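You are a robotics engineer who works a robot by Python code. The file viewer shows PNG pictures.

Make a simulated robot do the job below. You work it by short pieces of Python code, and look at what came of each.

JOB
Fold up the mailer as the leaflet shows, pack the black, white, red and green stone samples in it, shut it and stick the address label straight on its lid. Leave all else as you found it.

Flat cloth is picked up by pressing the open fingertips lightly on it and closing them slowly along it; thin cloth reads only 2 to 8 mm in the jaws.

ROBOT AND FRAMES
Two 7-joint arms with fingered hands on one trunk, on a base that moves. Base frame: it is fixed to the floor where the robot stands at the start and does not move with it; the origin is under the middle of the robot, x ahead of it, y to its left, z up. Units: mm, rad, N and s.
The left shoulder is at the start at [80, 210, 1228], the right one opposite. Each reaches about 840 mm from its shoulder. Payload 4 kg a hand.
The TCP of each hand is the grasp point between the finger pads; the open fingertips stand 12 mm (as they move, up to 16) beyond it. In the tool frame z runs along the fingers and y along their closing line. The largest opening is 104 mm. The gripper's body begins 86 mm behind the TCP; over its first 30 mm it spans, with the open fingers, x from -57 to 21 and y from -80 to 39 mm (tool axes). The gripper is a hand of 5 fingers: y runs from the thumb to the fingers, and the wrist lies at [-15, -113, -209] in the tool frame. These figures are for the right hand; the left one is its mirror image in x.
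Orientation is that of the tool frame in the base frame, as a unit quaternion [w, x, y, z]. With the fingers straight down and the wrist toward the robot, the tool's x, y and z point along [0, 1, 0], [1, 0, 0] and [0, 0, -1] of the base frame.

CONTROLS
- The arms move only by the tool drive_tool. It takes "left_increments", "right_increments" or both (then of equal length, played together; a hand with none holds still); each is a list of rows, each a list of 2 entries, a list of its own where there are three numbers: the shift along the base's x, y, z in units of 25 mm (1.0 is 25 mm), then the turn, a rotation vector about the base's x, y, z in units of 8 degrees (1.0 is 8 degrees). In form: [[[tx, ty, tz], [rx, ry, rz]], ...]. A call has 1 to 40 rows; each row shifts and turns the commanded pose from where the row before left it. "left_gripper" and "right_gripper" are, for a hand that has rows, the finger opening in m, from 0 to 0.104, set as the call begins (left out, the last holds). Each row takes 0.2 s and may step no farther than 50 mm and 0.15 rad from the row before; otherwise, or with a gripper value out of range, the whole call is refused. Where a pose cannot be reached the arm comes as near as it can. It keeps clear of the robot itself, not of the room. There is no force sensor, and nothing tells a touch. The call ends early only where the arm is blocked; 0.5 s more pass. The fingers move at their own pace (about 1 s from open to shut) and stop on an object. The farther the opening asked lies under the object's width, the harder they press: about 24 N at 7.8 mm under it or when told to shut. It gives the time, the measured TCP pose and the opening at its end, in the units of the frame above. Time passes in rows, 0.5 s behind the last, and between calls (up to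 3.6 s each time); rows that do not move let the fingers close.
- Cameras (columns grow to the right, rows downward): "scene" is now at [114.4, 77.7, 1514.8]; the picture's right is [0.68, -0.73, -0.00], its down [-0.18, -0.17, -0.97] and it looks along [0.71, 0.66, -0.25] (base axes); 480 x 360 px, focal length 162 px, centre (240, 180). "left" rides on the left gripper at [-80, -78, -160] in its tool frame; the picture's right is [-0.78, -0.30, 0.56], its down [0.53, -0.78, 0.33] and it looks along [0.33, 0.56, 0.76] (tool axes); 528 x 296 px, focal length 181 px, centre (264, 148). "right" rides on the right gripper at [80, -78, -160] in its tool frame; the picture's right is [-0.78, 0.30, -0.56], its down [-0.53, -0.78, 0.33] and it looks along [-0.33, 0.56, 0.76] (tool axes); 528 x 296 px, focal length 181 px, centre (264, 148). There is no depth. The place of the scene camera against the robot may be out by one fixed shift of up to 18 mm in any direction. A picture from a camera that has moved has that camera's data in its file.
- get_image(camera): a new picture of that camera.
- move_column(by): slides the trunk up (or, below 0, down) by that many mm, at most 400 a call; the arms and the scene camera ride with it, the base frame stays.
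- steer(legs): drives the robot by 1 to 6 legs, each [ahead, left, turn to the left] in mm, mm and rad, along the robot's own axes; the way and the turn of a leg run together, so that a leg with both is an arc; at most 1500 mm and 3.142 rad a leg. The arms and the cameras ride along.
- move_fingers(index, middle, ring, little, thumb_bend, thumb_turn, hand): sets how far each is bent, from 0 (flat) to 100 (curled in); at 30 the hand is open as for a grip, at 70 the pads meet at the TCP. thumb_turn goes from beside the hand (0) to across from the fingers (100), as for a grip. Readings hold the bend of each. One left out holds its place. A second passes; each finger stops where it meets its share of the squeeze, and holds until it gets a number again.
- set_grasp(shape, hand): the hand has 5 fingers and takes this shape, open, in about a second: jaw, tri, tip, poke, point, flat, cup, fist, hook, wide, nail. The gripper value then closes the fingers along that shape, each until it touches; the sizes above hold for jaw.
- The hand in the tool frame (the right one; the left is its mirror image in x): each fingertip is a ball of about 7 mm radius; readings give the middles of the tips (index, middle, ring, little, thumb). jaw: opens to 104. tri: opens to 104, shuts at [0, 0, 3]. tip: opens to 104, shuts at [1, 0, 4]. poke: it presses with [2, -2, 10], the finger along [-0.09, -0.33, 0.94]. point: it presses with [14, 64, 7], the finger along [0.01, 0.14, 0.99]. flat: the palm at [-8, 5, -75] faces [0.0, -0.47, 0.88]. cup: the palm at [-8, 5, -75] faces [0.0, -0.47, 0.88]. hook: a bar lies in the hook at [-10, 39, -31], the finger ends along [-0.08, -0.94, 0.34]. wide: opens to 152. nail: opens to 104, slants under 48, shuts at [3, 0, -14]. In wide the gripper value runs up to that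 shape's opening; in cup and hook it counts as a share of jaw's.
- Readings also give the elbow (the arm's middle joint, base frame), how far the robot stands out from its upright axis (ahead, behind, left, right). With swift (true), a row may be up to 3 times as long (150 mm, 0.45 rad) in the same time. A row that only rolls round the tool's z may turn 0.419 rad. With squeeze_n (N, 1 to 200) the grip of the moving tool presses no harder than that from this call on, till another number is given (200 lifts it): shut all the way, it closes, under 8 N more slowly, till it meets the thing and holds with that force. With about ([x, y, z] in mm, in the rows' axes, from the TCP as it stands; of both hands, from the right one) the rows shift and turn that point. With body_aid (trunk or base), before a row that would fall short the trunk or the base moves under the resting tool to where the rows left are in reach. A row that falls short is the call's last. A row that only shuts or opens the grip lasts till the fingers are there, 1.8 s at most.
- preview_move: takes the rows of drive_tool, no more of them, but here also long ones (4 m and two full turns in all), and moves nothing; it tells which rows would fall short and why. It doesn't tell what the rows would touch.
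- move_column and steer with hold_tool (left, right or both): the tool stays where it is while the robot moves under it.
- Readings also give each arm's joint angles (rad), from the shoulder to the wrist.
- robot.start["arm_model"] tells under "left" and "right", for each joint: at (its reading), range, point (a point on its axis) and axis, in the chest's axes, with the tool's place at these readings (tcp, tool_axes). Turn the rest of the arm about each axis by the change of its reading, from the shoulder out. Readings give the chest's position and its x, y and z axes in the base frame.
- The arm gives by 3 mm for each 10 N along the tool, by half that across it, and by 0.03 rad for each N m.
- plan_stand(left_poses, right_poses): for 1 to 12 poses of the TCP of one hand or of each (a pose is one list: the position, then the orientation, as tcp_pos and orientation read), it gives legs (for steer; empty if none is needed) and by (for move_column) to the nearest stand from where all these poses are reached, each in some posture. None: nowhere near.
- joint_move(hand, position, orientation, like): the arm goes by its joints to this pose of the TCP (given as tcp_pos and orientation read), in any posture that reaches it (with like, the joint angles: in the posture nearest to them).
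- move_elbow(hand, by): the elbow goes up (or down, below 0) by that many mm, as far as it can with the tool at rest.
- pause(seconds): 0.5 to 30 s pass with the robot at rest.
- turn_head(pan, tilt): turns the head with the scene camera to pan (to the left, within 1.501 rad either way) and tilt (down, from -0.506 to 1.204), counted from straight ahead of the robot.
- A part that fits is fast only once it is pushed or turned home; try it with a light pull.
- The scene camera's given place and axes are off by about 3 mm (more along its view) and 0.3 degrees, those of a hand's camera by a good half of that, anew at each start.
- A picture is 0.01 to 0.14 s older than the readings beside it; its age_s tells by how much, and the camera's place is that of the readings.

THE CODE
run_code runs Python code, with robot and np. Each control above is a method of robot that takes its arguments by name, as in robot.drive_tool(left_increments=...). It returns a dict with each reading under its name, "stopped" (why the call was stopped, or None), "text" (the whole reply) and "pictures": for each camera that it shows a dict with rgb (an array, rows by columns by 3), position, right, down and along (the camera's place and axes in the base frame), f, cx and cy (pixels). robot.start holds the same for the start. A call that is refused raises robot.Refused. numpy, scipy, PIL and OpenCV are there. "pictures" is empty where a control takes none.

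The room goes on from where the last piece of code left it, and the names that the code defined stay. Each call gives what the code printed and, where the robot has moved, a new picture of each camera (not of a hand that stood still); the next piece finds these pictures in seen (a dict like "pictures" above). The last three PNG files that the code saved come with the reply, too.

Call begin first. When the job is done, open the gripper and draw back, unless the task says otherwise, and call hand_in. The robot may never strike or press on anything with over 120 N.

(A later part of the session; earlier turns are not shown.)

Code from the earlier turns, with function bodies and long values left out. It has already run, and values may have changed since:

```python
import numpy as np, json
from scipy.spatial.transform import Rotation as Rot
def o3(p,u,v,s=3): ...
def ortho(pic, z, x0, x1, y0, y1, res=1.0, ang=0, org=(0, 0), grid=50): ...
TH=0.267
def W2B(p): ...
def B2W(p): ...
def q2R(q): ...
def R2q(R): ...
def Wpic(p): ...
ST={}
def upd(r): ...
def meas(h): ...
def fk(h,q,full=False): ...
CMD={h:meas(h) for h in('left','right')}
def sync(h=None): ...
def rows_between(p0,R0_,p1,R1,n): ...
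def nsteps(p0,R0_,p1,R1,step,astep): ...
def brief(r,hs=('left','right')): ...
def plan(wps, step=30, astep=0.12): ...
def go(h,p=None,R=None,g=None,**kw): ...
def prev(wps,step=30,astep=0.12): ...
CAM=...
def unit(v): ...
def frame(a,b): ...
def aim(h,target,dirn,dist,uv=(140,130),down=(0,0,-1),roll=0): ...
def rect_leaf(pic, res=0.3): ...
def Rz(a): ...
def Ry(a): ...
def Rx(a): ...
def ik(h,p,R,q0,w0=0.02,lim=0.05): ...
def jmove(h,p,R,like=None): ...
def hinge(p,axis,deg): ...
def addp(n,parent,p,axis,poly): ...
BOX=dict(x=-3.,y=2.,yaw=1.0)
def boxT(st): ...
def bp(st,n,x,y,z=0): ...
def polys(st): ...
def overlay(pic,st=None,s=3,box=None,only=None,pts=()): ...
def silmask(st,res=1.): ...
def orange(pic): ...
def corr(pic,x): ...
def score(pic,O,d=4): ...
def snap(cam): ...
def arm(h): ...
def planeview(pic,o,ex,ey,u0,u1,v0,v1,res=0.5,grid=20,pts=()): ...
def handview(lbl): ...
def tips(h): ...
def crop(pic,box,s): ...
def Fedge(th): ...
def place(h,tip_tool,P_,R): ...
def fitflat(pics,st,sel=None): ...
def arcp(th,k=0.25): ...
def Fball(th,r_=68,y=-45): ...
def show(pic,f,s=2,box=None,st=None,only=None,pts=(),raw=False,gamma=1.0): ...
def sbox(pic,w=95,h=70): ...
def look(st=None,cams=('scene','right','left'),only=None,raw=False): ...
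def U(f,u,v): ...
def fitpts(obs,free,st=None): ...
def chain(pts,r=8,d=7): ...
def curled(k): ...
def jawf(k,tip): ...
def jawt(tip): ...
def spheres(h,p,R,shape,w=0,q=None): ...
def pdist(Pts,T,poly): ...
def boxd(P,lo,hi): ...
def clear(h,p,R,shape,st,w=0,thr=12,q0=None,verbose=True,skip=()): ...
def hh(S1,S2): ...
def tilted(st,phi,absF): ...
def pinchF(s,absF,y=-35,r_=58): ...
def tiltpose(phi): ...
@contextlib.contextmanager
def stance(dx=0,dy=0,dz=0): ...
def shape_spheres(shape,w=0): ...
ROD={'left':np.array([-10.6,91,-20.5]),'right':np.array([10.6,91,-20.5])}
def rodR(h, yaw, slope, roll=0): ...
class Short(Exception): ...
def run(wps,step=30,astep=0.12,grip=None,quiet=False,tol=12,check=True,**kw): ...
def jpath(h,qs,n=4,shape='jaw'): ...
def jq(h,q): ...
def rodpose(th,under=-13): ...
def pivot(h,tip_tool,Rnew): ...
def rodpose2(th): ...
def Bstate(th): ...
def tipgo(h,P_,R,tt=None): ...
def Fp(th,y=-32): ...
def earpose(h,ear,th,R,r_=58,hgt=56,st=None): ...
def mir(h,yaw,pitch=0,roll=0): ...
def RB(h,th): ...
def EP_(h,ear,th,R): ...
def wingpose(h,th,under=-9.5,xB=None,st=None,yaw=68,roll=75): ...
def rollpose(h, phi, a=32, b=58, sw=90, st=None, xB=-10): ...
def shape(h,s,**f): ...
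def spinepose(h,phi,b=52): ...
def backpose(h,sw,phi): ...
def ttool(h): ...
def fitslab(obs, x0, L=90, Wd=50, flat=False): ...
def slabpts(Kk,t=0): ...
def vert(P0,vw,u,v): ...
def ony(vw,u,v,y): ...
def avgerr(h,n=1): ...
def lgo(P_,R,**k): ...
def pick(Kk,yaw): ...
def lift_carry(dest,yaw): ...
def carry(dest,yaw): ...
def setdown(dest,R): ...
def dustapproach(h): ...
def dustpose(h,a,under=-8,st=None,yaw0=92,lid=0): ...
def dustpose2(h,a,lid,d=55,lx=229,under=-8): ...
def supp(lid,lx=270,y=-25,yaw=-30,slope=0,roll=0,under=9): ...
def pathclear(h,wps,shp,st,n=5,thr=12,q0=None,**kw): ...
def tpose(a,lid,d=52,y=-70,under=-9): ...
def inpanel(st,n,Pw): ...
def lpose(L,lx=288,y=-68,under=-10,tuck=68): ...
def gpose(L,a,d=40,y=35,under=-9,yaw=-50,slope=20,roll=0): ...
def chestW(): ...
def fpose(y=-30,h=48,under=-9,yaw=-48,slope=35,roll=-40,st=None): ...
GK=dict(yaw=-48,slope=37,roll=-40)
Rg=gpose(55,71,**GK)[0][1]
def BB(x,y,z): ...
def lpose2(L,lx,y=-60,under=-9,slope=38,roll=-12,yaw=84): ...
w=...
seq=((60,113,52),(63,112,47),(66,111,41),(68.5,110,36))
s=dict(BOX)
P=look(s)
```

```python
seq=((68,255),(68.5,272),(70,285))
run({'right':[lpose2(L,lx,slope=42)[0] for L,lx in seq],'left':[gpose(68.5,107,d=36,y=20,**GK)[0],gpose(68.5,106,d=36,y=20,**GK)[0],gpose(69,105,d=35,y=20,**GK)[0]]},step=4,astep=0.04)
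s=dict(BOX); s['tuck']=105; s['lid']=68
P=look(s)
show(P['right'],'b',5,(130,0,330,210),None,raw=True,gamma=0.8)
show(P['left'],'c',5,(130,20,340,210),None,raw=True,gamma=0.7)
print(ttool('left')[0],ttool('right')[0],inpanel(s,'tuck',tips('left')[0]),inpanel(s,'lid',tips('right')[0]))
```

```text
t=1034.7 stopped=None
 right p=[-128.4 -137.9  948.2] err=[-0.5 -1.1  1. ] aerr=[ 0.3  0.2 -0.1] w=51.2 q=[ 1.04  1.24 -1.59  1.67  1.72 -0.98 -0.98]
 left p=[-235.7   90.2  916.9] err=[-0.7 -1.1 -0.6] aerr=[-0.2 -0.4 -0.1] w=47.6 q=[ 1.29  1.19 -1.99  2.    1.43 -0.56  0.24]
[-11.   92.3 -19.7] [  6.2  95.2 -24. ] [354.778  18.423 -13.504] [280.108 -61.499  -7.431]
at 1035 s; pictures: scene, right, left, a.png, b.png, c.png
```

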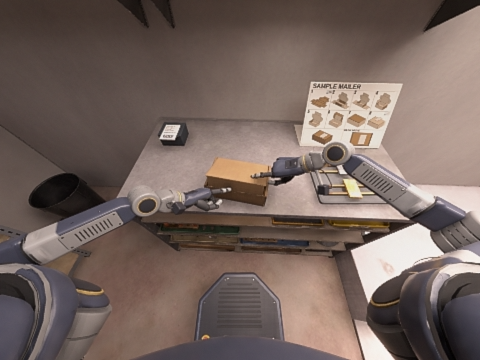

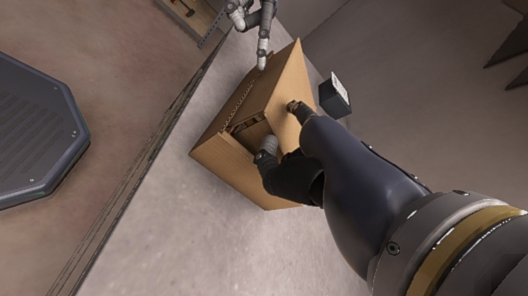

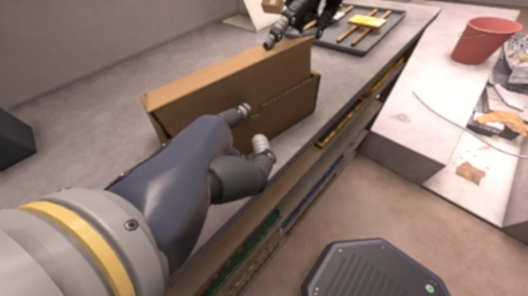

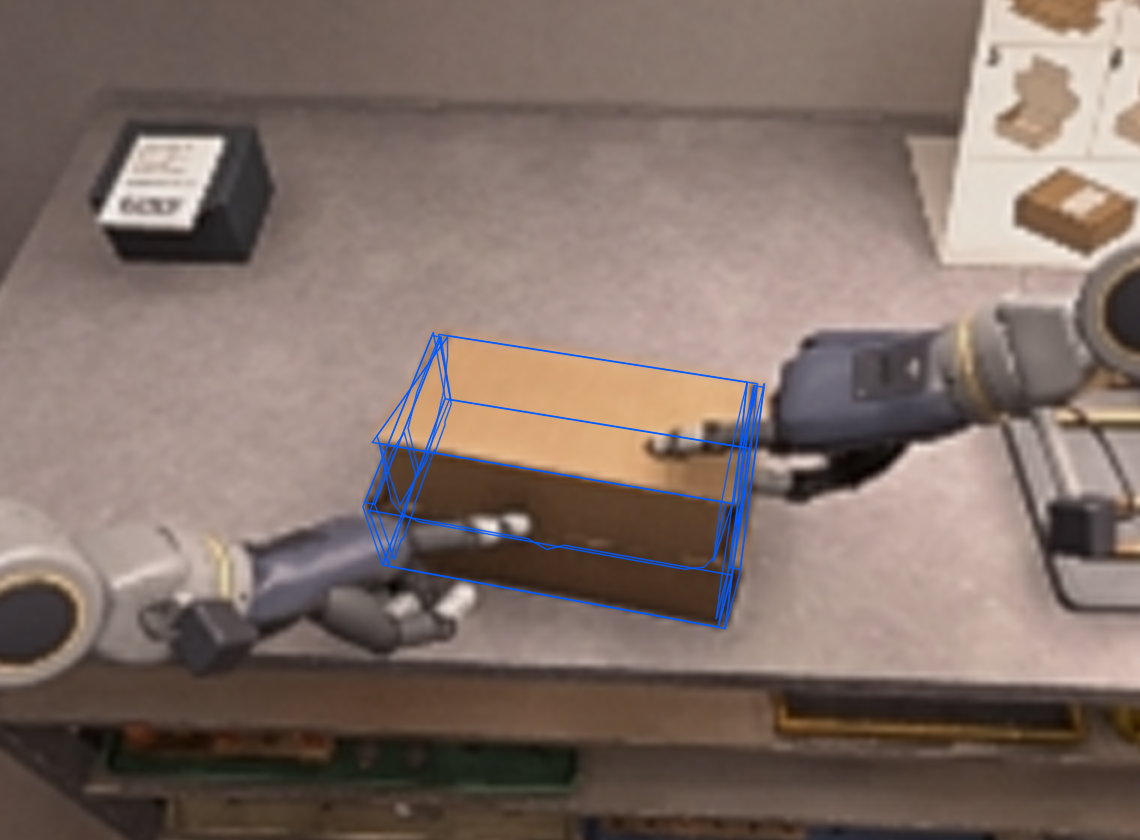

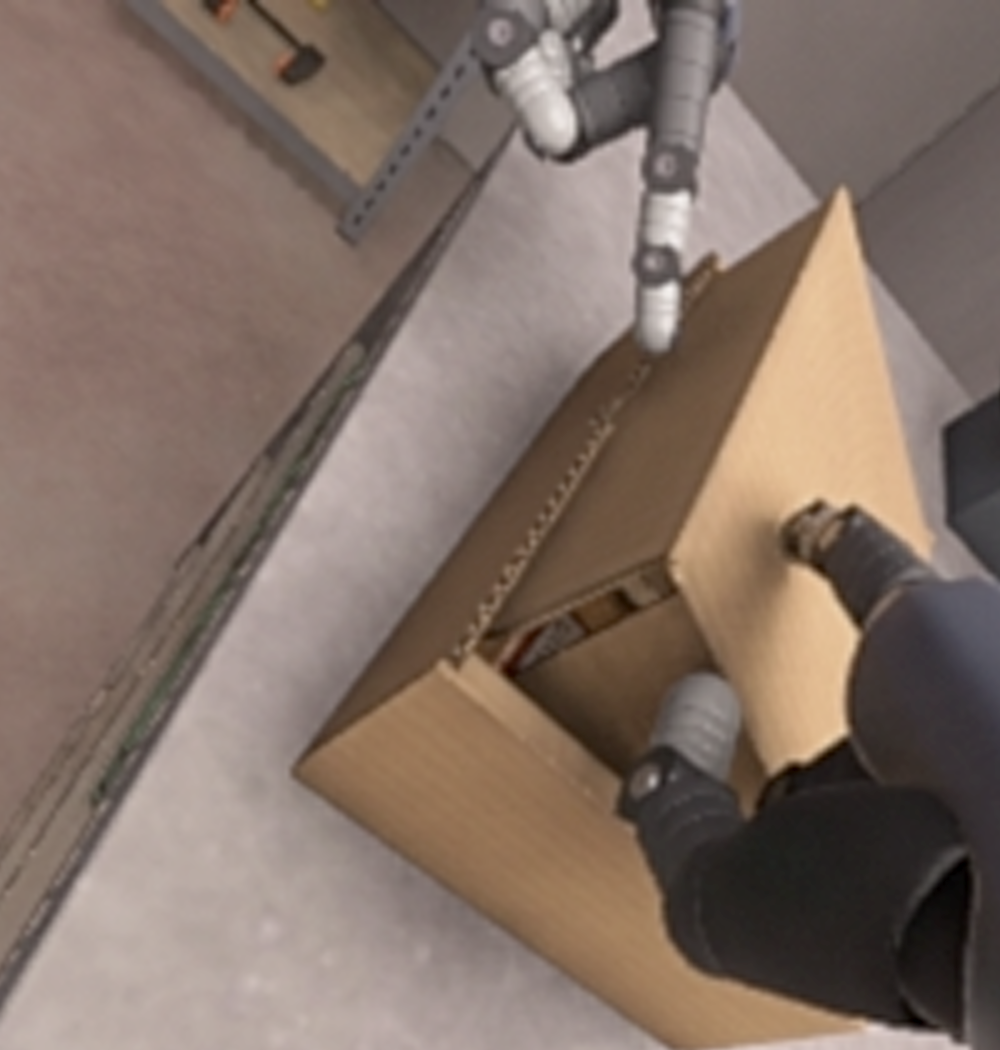

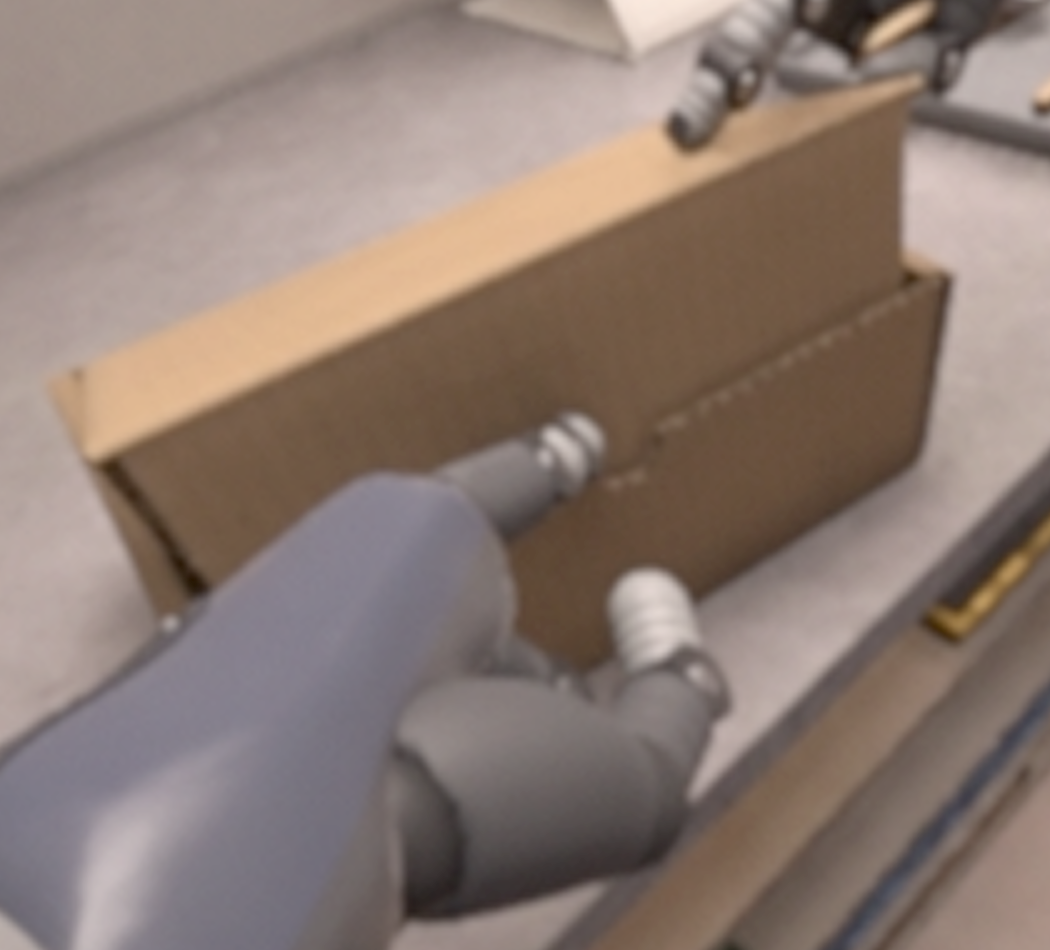

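```python
BOX['lid']=68.5; BOX['tuck']=101
def lposeL(L,lx=290,y=55,under=-9,slope=50,roll=-10,yaw=-70):
    s=dict(BOX); s['lid']=L
    R=rodR('left',s['yaw']+yaw,slope,roll)
    return tipgo('left',bp(s,'lid',lx,y,under),R,ROD['left']),s
b1=tipgo('left',BB(-115,22,955),Rg,ROD['left']); b2=tipgo('left',BB(-110,40,1015),Rg,ROD['left']); b3=lposeL(68.5,under=-35)[0]; b4=lposeL(68.5,under=-10)[0]
q=pathclear('left',[b1,b2,b3,b4],'rod',BOX,n=2,thr=20)
for L in(80,89,92):
    w,s=lposeL(L); SL,q=clear('left',*w,'rod',s,q0=q,thr=20)
    w,s=lpose2(L,290,y=-55,slope=np.interp(L,[70,89],[42,52]),roll=-8); S,_=clear('right',*w,'rod',s,thr=20); print(hh(S,SL))
rows,_=plan({'left':[b1,b2,b3,b4]},30,0.1); print(robot.preview_move(left_increments=rows['left'])['text'][:100])
```

```text
left [-252.   95.  921.] q [ 1.34  1.21 -2.03  2.05  1.42 -0.56  0.24]  F 18@[-11, 91, -20] | tuck 19@[-11, 91, -20]
left [-270.  100.  924.] q [ 1.41  1.22 -2.07  2.11  1.39 -0.55  0.25]  
left [-266.  108.  954.] q [ 1.42  1.29 -1.97  2.14  1.5  -0.61  0.23]  
left [-261.  116.  984.] q [ 1.43  1.34 -1.86  2.17  1.61 -0.67  0.22]  
left [-190.  141.  986.] q [ 1.14  1.36 -1.64  1.82  1.85 -0.97 -0.3 ]  lid 20@[-11, 91, -20]
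left [-118.  165.  988.] q [ 0.88  1.43 -1.54  1.45  1.92 -1.2  -0.78]  lid 17@[-21, 21, -20] | tuck 19@[-21, 21, -20]
left [-122.  166.  976.] q [ 0.89  1.41 -1.56  1.47  1.91 -1.19 -0.78]  lid 9@[-11, 91, -20] | tuck 11@[-21, 21, -20] | dL 18@[-21, 21, -20]
left [-127.  167.  965.] q [ 0.9   1.39 -1.58  1.48  1.89 -1.17 -0.79]  lid -3@[-11, 91, -20] | tuck 10@[-21, 21, -20] | dL 9@[9, 31, -33]
left [-135.  169.  939.] q [ 0.93  1.34 -1.63  1.5   1.85 -1.13 -0.81]  lid -4@[-11, 91, -20] | tuck 12@[-21, 21, -20] | dL 10@[9, 31, -33]
right [-145. -131.  934.] q [ 0.99  1.27 -1.65  1.7   1.64 -0.97 -0.79]  lid -6@[11, 91, -20] | tuck 18@[21, 21, -20] | eFR 17@[21, 21, -20] | sR 14@[21, 21, -20] | pR 13@[21, 21, -20] | iR 17@[21, 21, -20] | dR 7@[21, 21, -20]
104
left [-138.  169.  918.] q [ 0.94  1.3  -1.66  1.49  1.83 -1.1  -0.84]  F 7@[-21, 21, -20] | lid -4@[-11, 91, -20] | tuck 14@[-11, 91, -20] | eFL 10@[-21, 21, -20] | sL 10@[9, 31, -33] | pL 9@[9, 31, -33] | iL 11@[9, 31, -33] | dL 12@[9, 31, -33]
right [-149. -132.  921.] q [ 0.94  1.29 -1.68  1.7   1.57 -0.99 -0.71]  F 15@[21, 21, -20] | lid -6@[11, 91, -20] | tuck 17@[11, 91, -20] | eFR 5@[21, 21, -20] | sR 0@[21, 21, -20] | pR -0@[21, 21, -20] | iR 6@[21, 21, -20] | dR 9@[21, 21, -20]
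104
left [-139.  169.  911.] q [ 0.94  1.29 -1.67  1.48  1.82 -1.09 -0.85]  F 5@[-21, 21, -20] | lid -4@[-11, 91, -20] | tuck 14@[-11, 91, -20] | eFL 6@[9, 31, -33] | sL 4@[9, 31, -33] | pL 2@[9, 31, -33] | iL 5@[9, 31, -33] | dL 12@[9, 31, -33]
right [-149. -132.  914.] q [ 0.95  1.28 -1.7   1.69  1.56 -0.98 -0.72]  F 13@[21, 21, -20] | lid -6@[11, 91, -20] | tuck 17@[11, 91, -20] | eFR 0@[21, 21, -20] | sR -5@[21, 21, -20] | pR -4@[21, 21, -20] | iR 4@[21, 21, -20] | dR 9@[21, 21, -20]
104
every row is in reach
left fingertips at the last pose, as now bent (base frame): [[749.0, 64.0, 981
at 1035 s; pictures: scene
```

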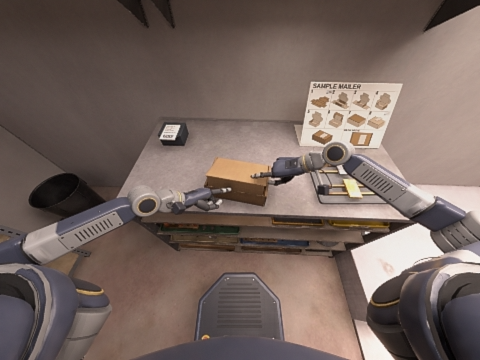

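```python
b3=lposeL(68.5,under=-35,slope=58)[0]; b4=lposeL(69,under=-9,slope=58)[0]
run({'left':[b1,b2,b3,b4]},step=15,astep=0.08)
seq=((72,48,60),(76,54,62),(80,60,64))
run({'left':[lposeL(L,slope=sl)[0] for L,sr,sl in seq],'right':[lpose2(L,288,y=-60,slope=sr,roll=-8)[0] for L,sr,sl in seq]},step=4,astep=0.04)
s=dict(BOX); s['tuck']=93; s['lid']=80
P=look(s)
print(ttool('left')[0],ttool('right')[0],inpanel(s,'lid',tips('left')[0]),inpanel(s,'lid',tips('right')[0]))
```

```text
t=1039.6 stopped=None
 left p=[-126.9  169.   976.2] err=[ 0.9  0.1 -0.2] aerr=[-0.  -0.   0.1] w=48.6 q=[ 0.84  1.52 -1.61  1.51  1.87 -1.2  -0.66]
t=1042.1 stopped=None
 left p=[-135.2  170.2  963.2] err=[ 0.5 -0.5  0.4] aerr=[-0.4  0.1  0.2] w=48.9 q=[ 0.8   1.53 -1.67  1.53  1.8  -1.2  -0.58]
 right p=[-146.  -138.3  955.8] err=[-0.6  1.5  0.9] aerr=[ 0.1 -0.1 -0.1] w=50.7 q=[ 0.86  1.45 -1.64  1.7   1.62 -1.11 -0.59]
[-12.4  93.9 -22.4] [ 12.2  95.6 -24.8] [291.349  56.515  -9.682] [289.138 -58.884  -9.228]
at 1042 s; pictures: scene, right, left, a.png, b.png, c.png
```

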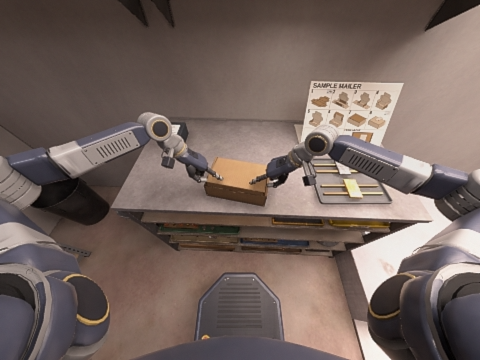

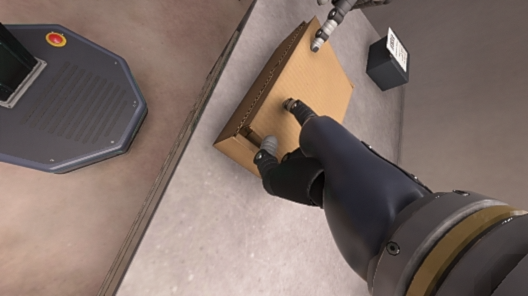

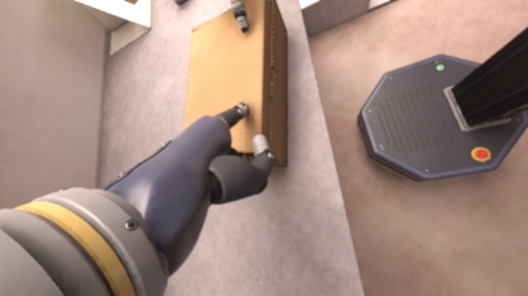

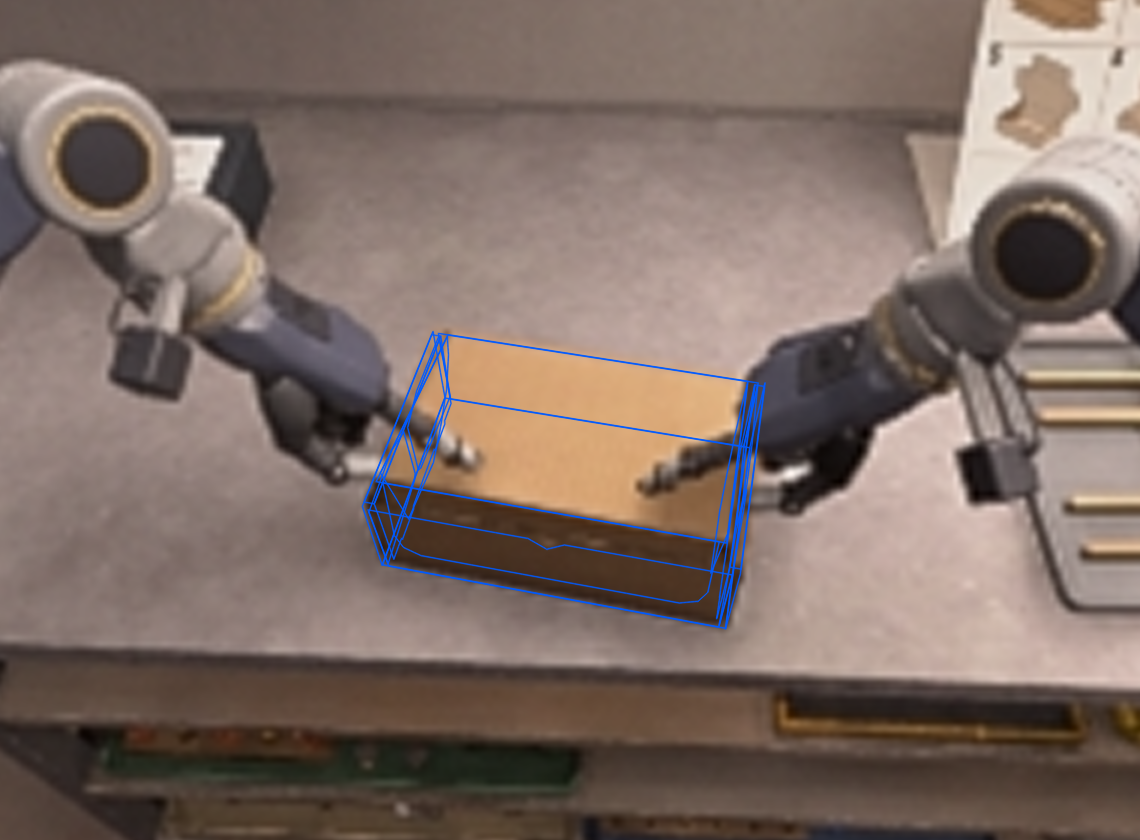

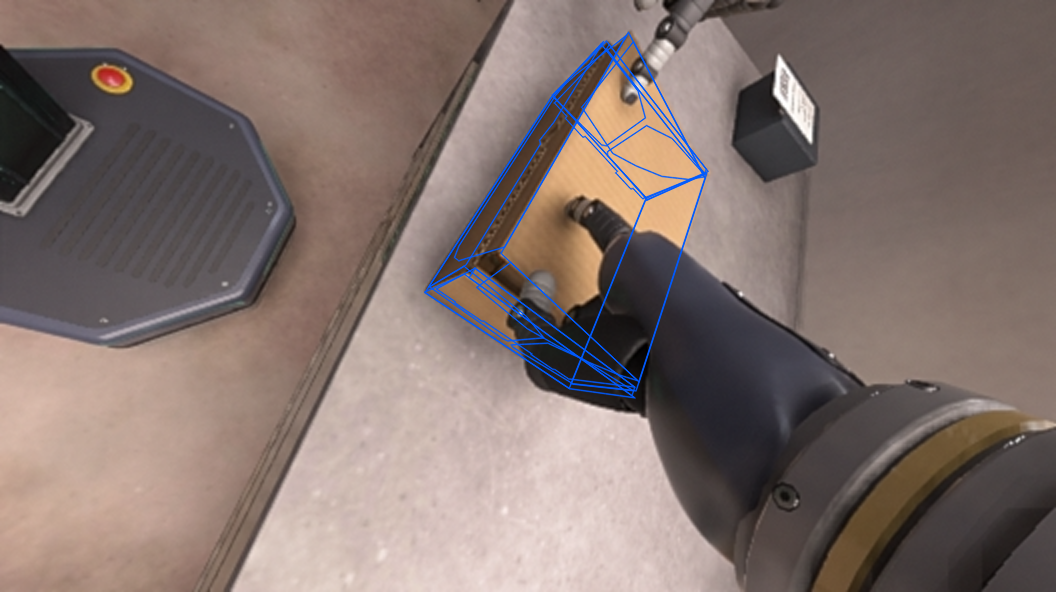

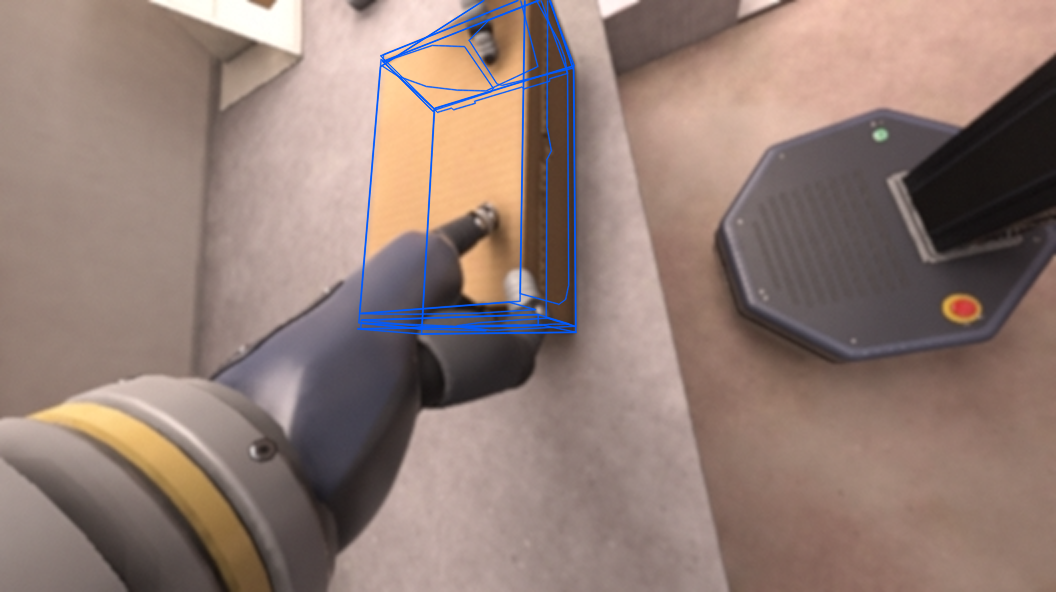

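```python
seq=((84,63,65),(87,65,66),(89,65,66),(91,65,66))
run({'left':[lposeL(L,slope=sl)[0] for L,sr,sl in seq],'right':[lpose2(L,288,y=-60,slope=sr,roll=-8)[0] for L,sr,sl in seq]},step=3,astep=0.04)
upd(robot.pause(seconds=1))
s=dict(BOX); s['tuck']=89; s['lid']=89
P=look(s,raw=True)
print(ttool('left')[0],ttool('right')[0],inpanel(s,'lid',tips('left')[0]),inpanel(s,'lid',tips('right')[0]),tips('left')[0],tips('right')[0],avgerr('left'),avgerr('right'))
```

```text
t=1044.3 stopped=None
 left p=[-141.   169.7  940.1] err=[-2.2 -1.4 -1. ] aerr=[-0.1 -0.3  0.1] w=49.6 q=[ 0.78  1.51 -1.71  1.54  1.74 -1.18 -0.55]
 right p=[-148.4 -139.1  939.6] err=[0.2 0.  1. ] aerr=[ 0.2  0.  -0.1] w=51.1 q=[ 0.8   1.46 -1.68  1.68  1.57 -1.14 -0.53]
[-11.7  94.3 -22.2] [ 12.2  95.6 -24.8] [292.826  55.247  -3.28 ] [288.174 -60.033  -5.262] [-123.115   74.097  932.768] [-141.937  -39.731  934.75 ] [-1.724 -1.33  -0.813] [0.364 0.18  1.203]
at 1045 s; pictures: scene, right, left, a.png, b.png, c.png
```

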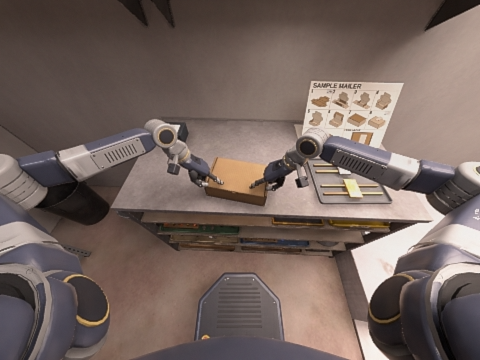

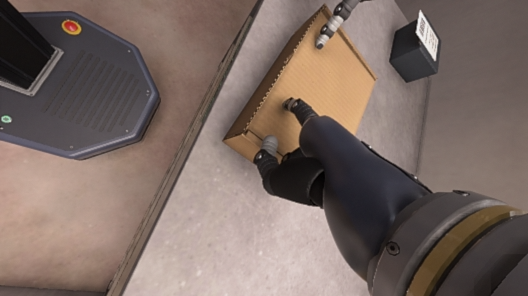

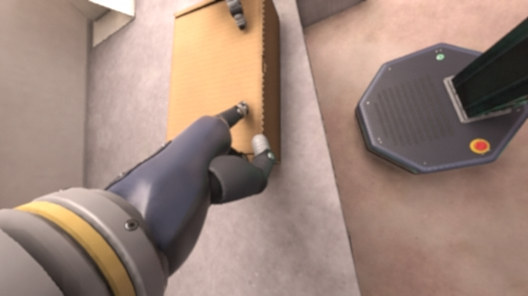

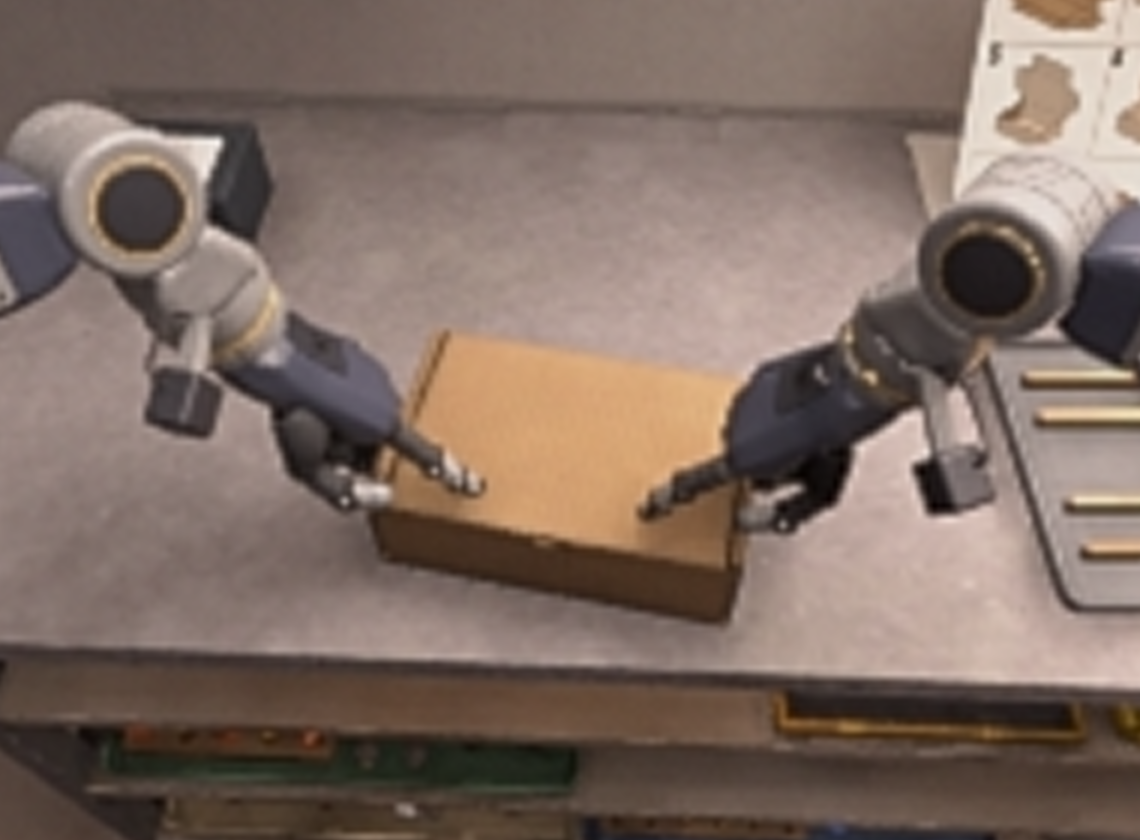

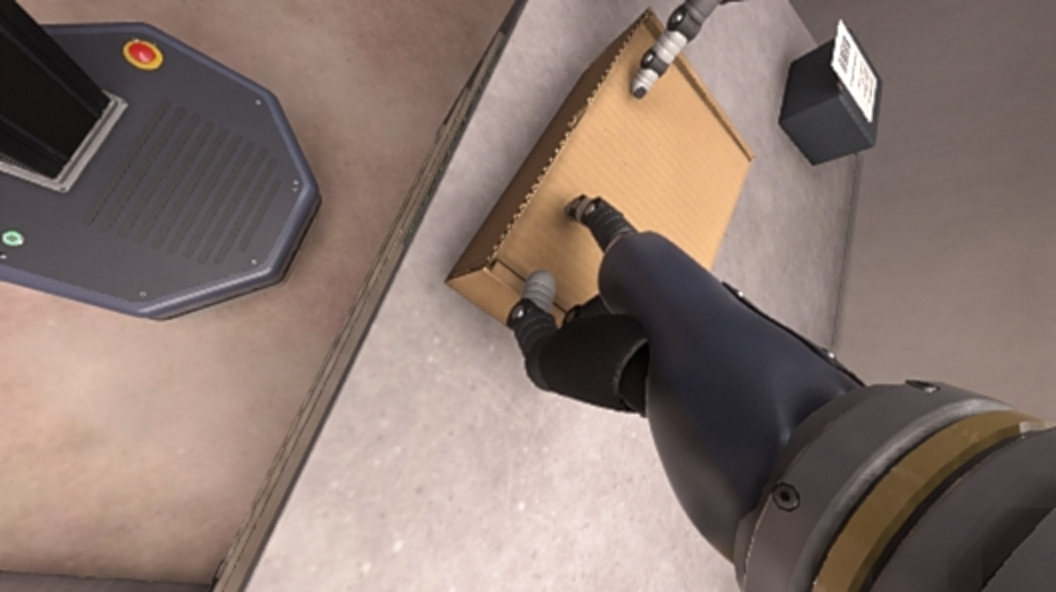

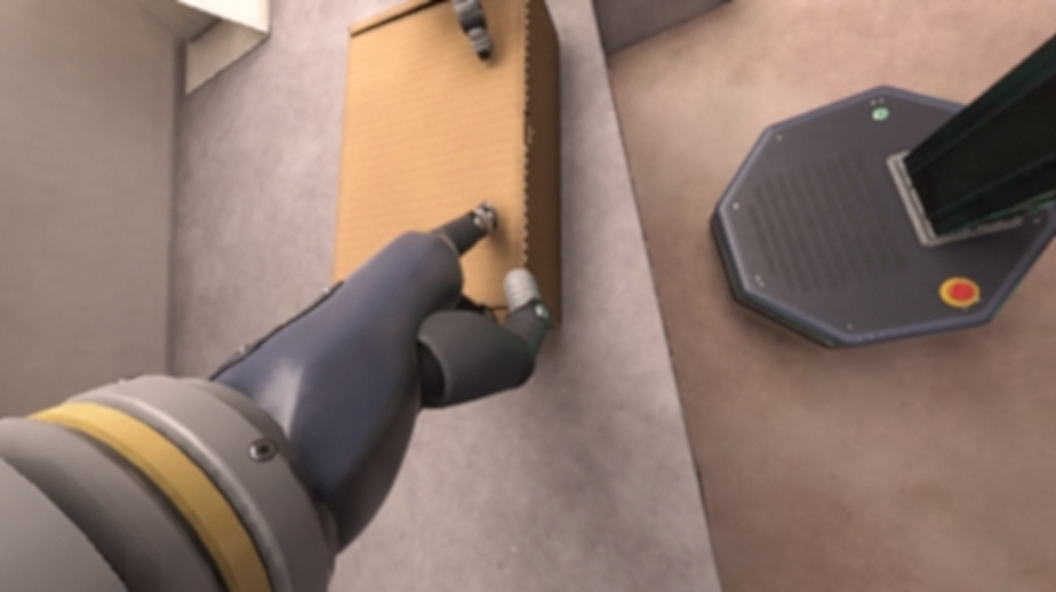

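```python
run({h:[(CMD[h][0]+[0,0,-3],CMD[h][1])] for h in('left','right')},step=1.5,quiet=True)
upd(robot.pause(seconds=1))
print(tips('left')[0],tips('right')[0],avgerr('left'),avgerr('right'))
run({h:[(CMD[h][0]+[0,0,12],CMD[h][1])] for h in('left','right')},step=3,quiet=True)
run({'left':[(CMD['left'][0]+[0,40,50],CMD['left'][1])],'right':[(CMD['right'][0]+[0,-40,50],CMD['right'][1])]},step=12)
upd(robot.pause(seconds=2))
P=look(s,raw=True)
```

```text
[-120.552   75.068  930.925] [-140.367  -37.995  932.683] [-0.407  0.072 -0.413] [ 0.969 -1.022  0.003]
t=1050.8 stopped=None
 left p=[-139.2  210.3  999.5] err=[-0.3 -0.9 -0.6] aerr=[ 0.  -0.2  0.1] w=48.4 q=[ 0.88  1.57 -1.61  1.54  1.82 -1.3  -0.63]
 right p=[-148.5 -177.3  998.1] err=[0.  1.8 0.5] aerr=[-0.1  0.1  0.1] w=51.1 q=[ 0.91  1.54 -1.58  1.7   1.69 -1.24 -0.62]
at 1053 s; pictures: scene, right, left, a.png, b.png, c.png
```

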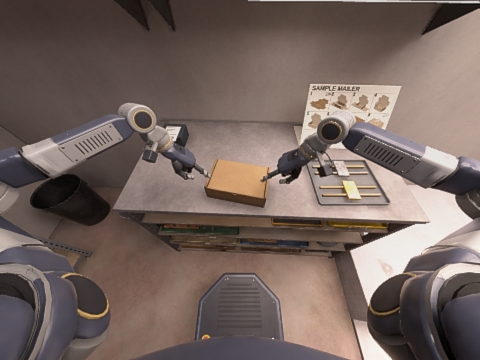

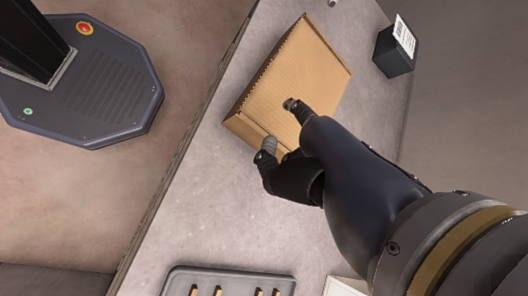

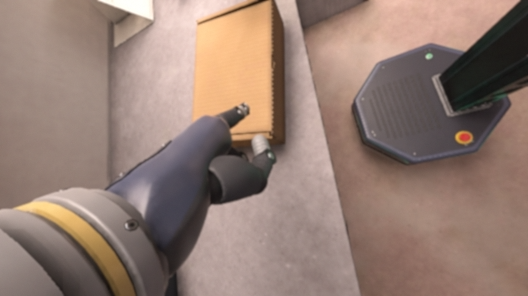

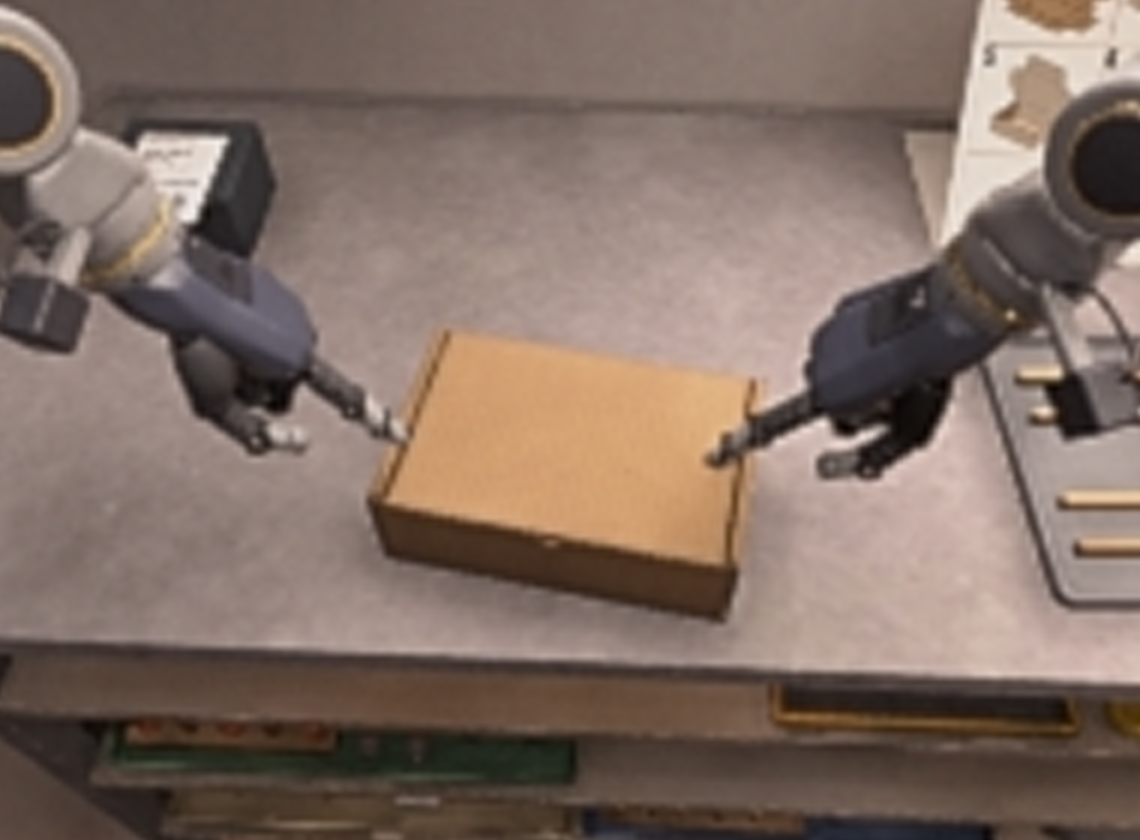

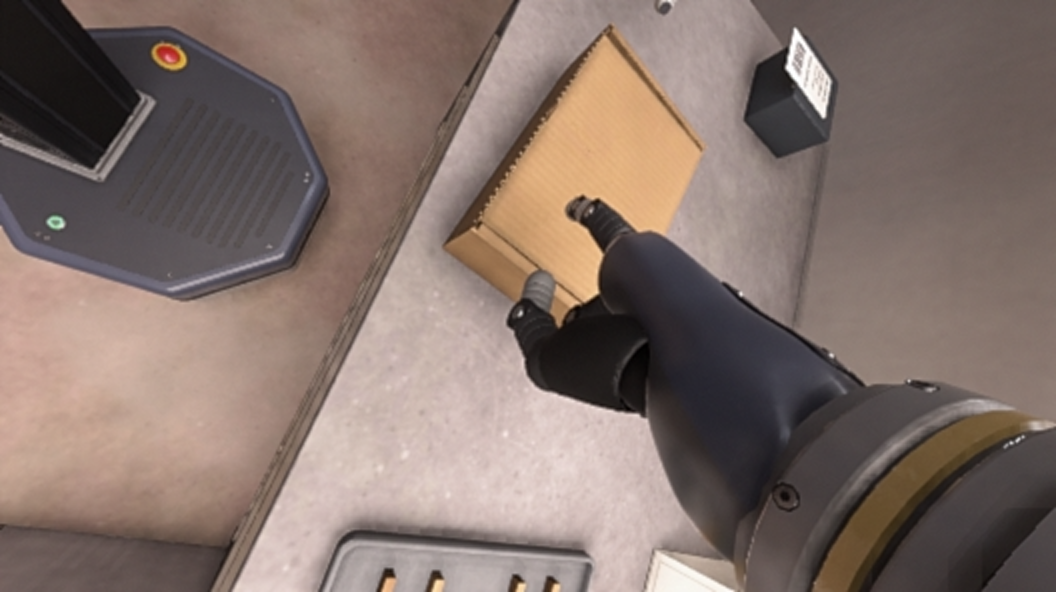

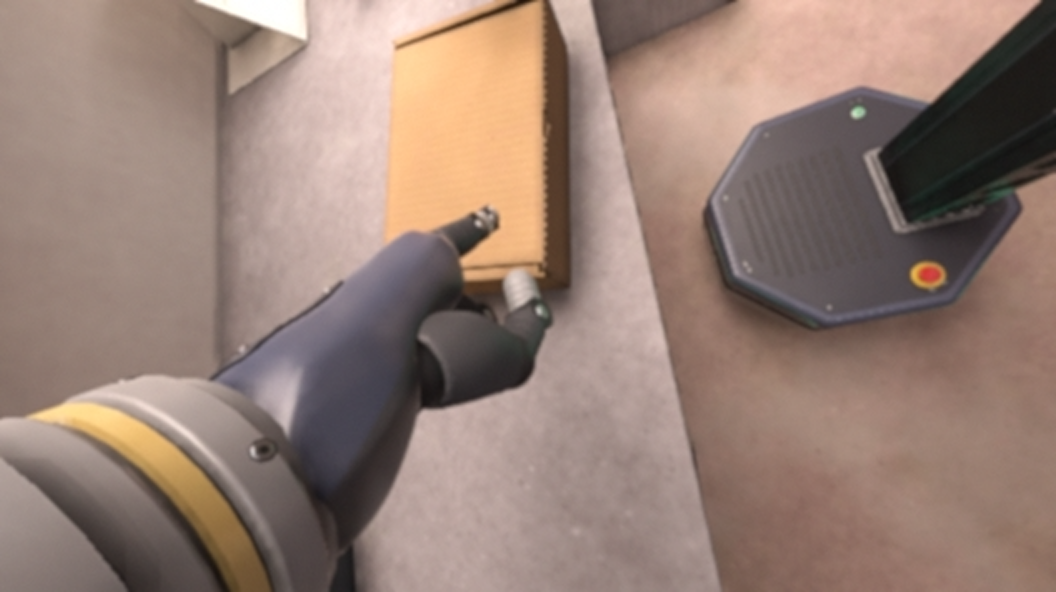

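```python
BOX.update(lid=89.5,tuck=90,B=90.5,F=89)
run({'left':[(CMD['left'][0]+[-20,30,70],CMD['left'][1])],'right':[(CMD['right'][0]+[-40,-60,60],CMD['right'][1])]},step=20)
r=upd(robot.steer(legs=[[60,230,0]])); sync(); print(r['stopped'],chestW(),meas('left')[0],meas('right')[0], np.round(ST['chest axes'],3))
print(np.degrees(np.arctan2(ST['chest axes'][0][1],ST['chest axes'][0][0])),np.degrees(TH))
p=snap('scene'); show(p,'a',3,(80,60,400,300),BOX)
```

```text
t=1054.3 stopped=None
 left p=[-161.3  240.8 1071.8] err=[-2.4 -0.4  1.7] aerr=[ 0.  -0.3  0.1] w=48.7 q=[ 1.    1.68 -1.47  1.6   1.93 -1.44 -0.65]
 right p=[-190.  -238.9 1057.5] err=[-1.4  0.2 -0.1] aerr=[ 0.1  0.1 -0.1] w=51.1 q=[ 1.15  1.61 -1.44  1.82  1.83 -1.39 -0.73]
None [-541.241  235.132 1248.3  ] [ -99.686  469.02  1070.5  ] [-129.838   -8.858 1058.1  ] [[ 0.964  0.265 -0.002]
 [-0.265  0.964 -0.   ]
 [ 0.002  0.001  1.   ]]
15.36616955610006 15.29797312999298
at 1057 s; pictures: scene, right, left, a.png
```

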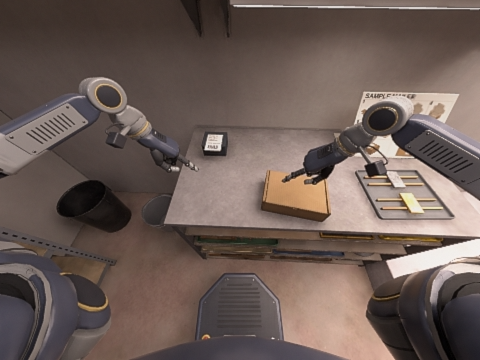

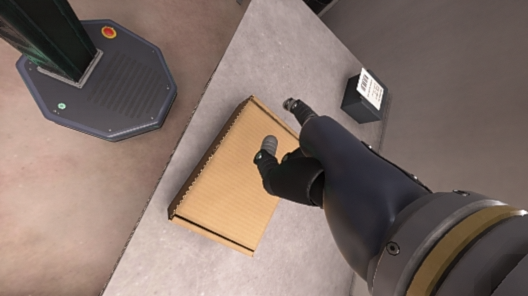

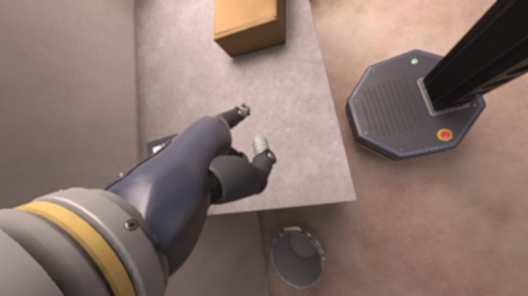

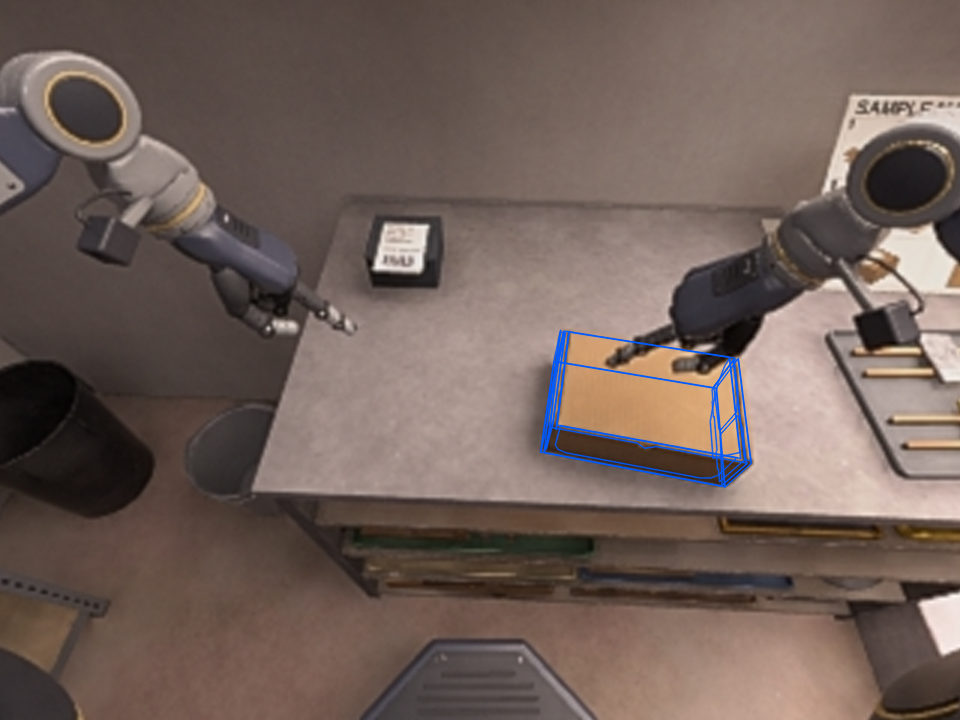

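```python
print(shape('left','tip'))
LT=np.array([215,368,930.])
for dirn,dist,roll in (((1,-0.1,-1.0),260,0),((1,-0.1,-0.6),260,0),((1,-0.5,-0.9),260,0),((1,0.3,-0.9),260,0)):
  for roll in (0,0.6,-0.6):
    p,R=aim('left',LT,dirn,dist,uv=(380,150),roll=roll); print(dirn,roll,end=' '); clear('left',p,R,'tip',BOX,w=104,thr=40)
print(CAM['left'])
```

```text
[[ -0.6  58.4   1.4]
 [  9.3  -3.2 -47.4]
 [ 25.   -6.5 -55.6]
 [ 35.   -8.1 -63. ]
 [  0.3 -60.1   1.6]]
(1, -0.1, -1.0) 0 left [133. 478. 974.] q [ 0.73  0.88 -1.2   1.42  0.08 -1.    1.21]  
(1, -0.1, -1.0) 0.6 left [ 178.  475. 1019.] q [ 0.67  1.01 -1.15  1.29  0.3  -0.76  0.53]  
(1, -0.1, -1.0) -0.6 left [ 94. 445. 938.] q [ 0.69  0.83 -1.27  1.48  0.06 -1.26  1.87]  
(1, -0.1, -0.6) 0 left [125. 479. 950.] q [ 0.66  0.46 -0.86  1.44 -0.35 -0.63  1.14]  
(1, -0.1, -0.6) 0.6 left [ 158.  477. 1004.] q [ 0.57  0.57 -0.69  1.4   0.02 -0.49  0.24]  
(1, -0.1, -0.6) -0.6 left [ 96. 445. 906.] q [ 0.74  0.49 -1.16  1.46 -0.39 -0.91  1.93]  
(1, -0.5, -0.9) 0 left [174. 502. 964.] q [ 0.76  0.87 -1.03  1.13  0.75 -0.52  0.34]  
(1, -0.5, -0.9) 0.6 left [ 210.  485. 1013.] q [ 0.75  1.22 -1.44  0.98  1.65 -0.27 -0.58]  
(1, -0.5, -0.9) -0.6 left [129. 483. 924.] q [ 0.77  0.69 -0.98  1.3   0.39 -0.77  1.08]  
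(1, 0.3, -0.9) 0 left [ 95. 437. 967.] q [ 0.54  1.07 -1.56  1.45 -0.03 -1.52  1.96]  
(1, 0.3, -0.9) 0.6 left [ 134.  451. 1015.] q [ 0.59  1.17 -1.53  1.43 -0.02 -1.27  1.35]  
(1, 0.3, -0.9) -0.6 left [ 73. 393. 929.] q [ 0.38  0.99 -1.49  1.36  0.08 -1.66  2.55]  
(array([ -80.,  -78., -160.]), array([[-0.78, -0.3 ,  0.56],
       [ 0.53, -0.78,  0.33],
       [ 0.33,  0.56,  0.76]]))
at 1059 s; pictures: scene, left
```

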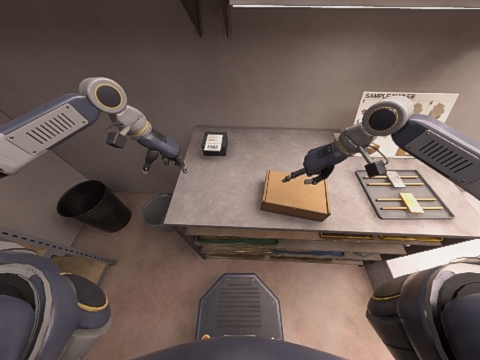

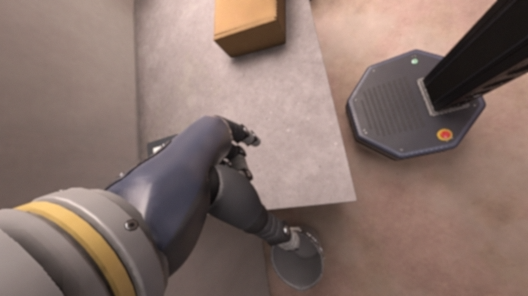

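```python
p,R=aim('left',LT,(1,-0.1,-1.1),230,uv=(370,140),roll=0.6)
pathclear('left',[(p,R)],'tip',BOX,n=4,thr=40,w=104)
go('left',p,R,step=25,astep=0.1)
PL1=snap('left'); show(PL1,'a',2,None,None,raw=True); show(PL1,'b',5,(270,40,480,250),None,raw=True)
```

```text
left [ -26.  470. 1050.] q [ 0.98  1.61 -1.51  1.51  1.76 -1.19 -0.48]  
left [  48.  471. 1030.] q [ 0.93  1.53 -1.56  1.44  1.52 -0.92 -0.2 ]  
left [ 122.  471. 1010.] q [ 0.82  1.41 -1.57  1.32  1.09 -0.74  0.22]  
left [196. 472. 990.] q [ 0.63  1.25 -1.46  1.1   0.54 -0.68  0.7 ]  
t=1065.2 stopped=None
 left p=[195.7 471.  989.9] err=[ 0.  -1.1 -0.3] aerr=[0.  0.  0.1] w=97.3 q=[ 0.64  1.35 -1.59  1.13  0.59 -0.66  0.82]
at 1066 s; pictures: scene, left, a.png, b.png
```

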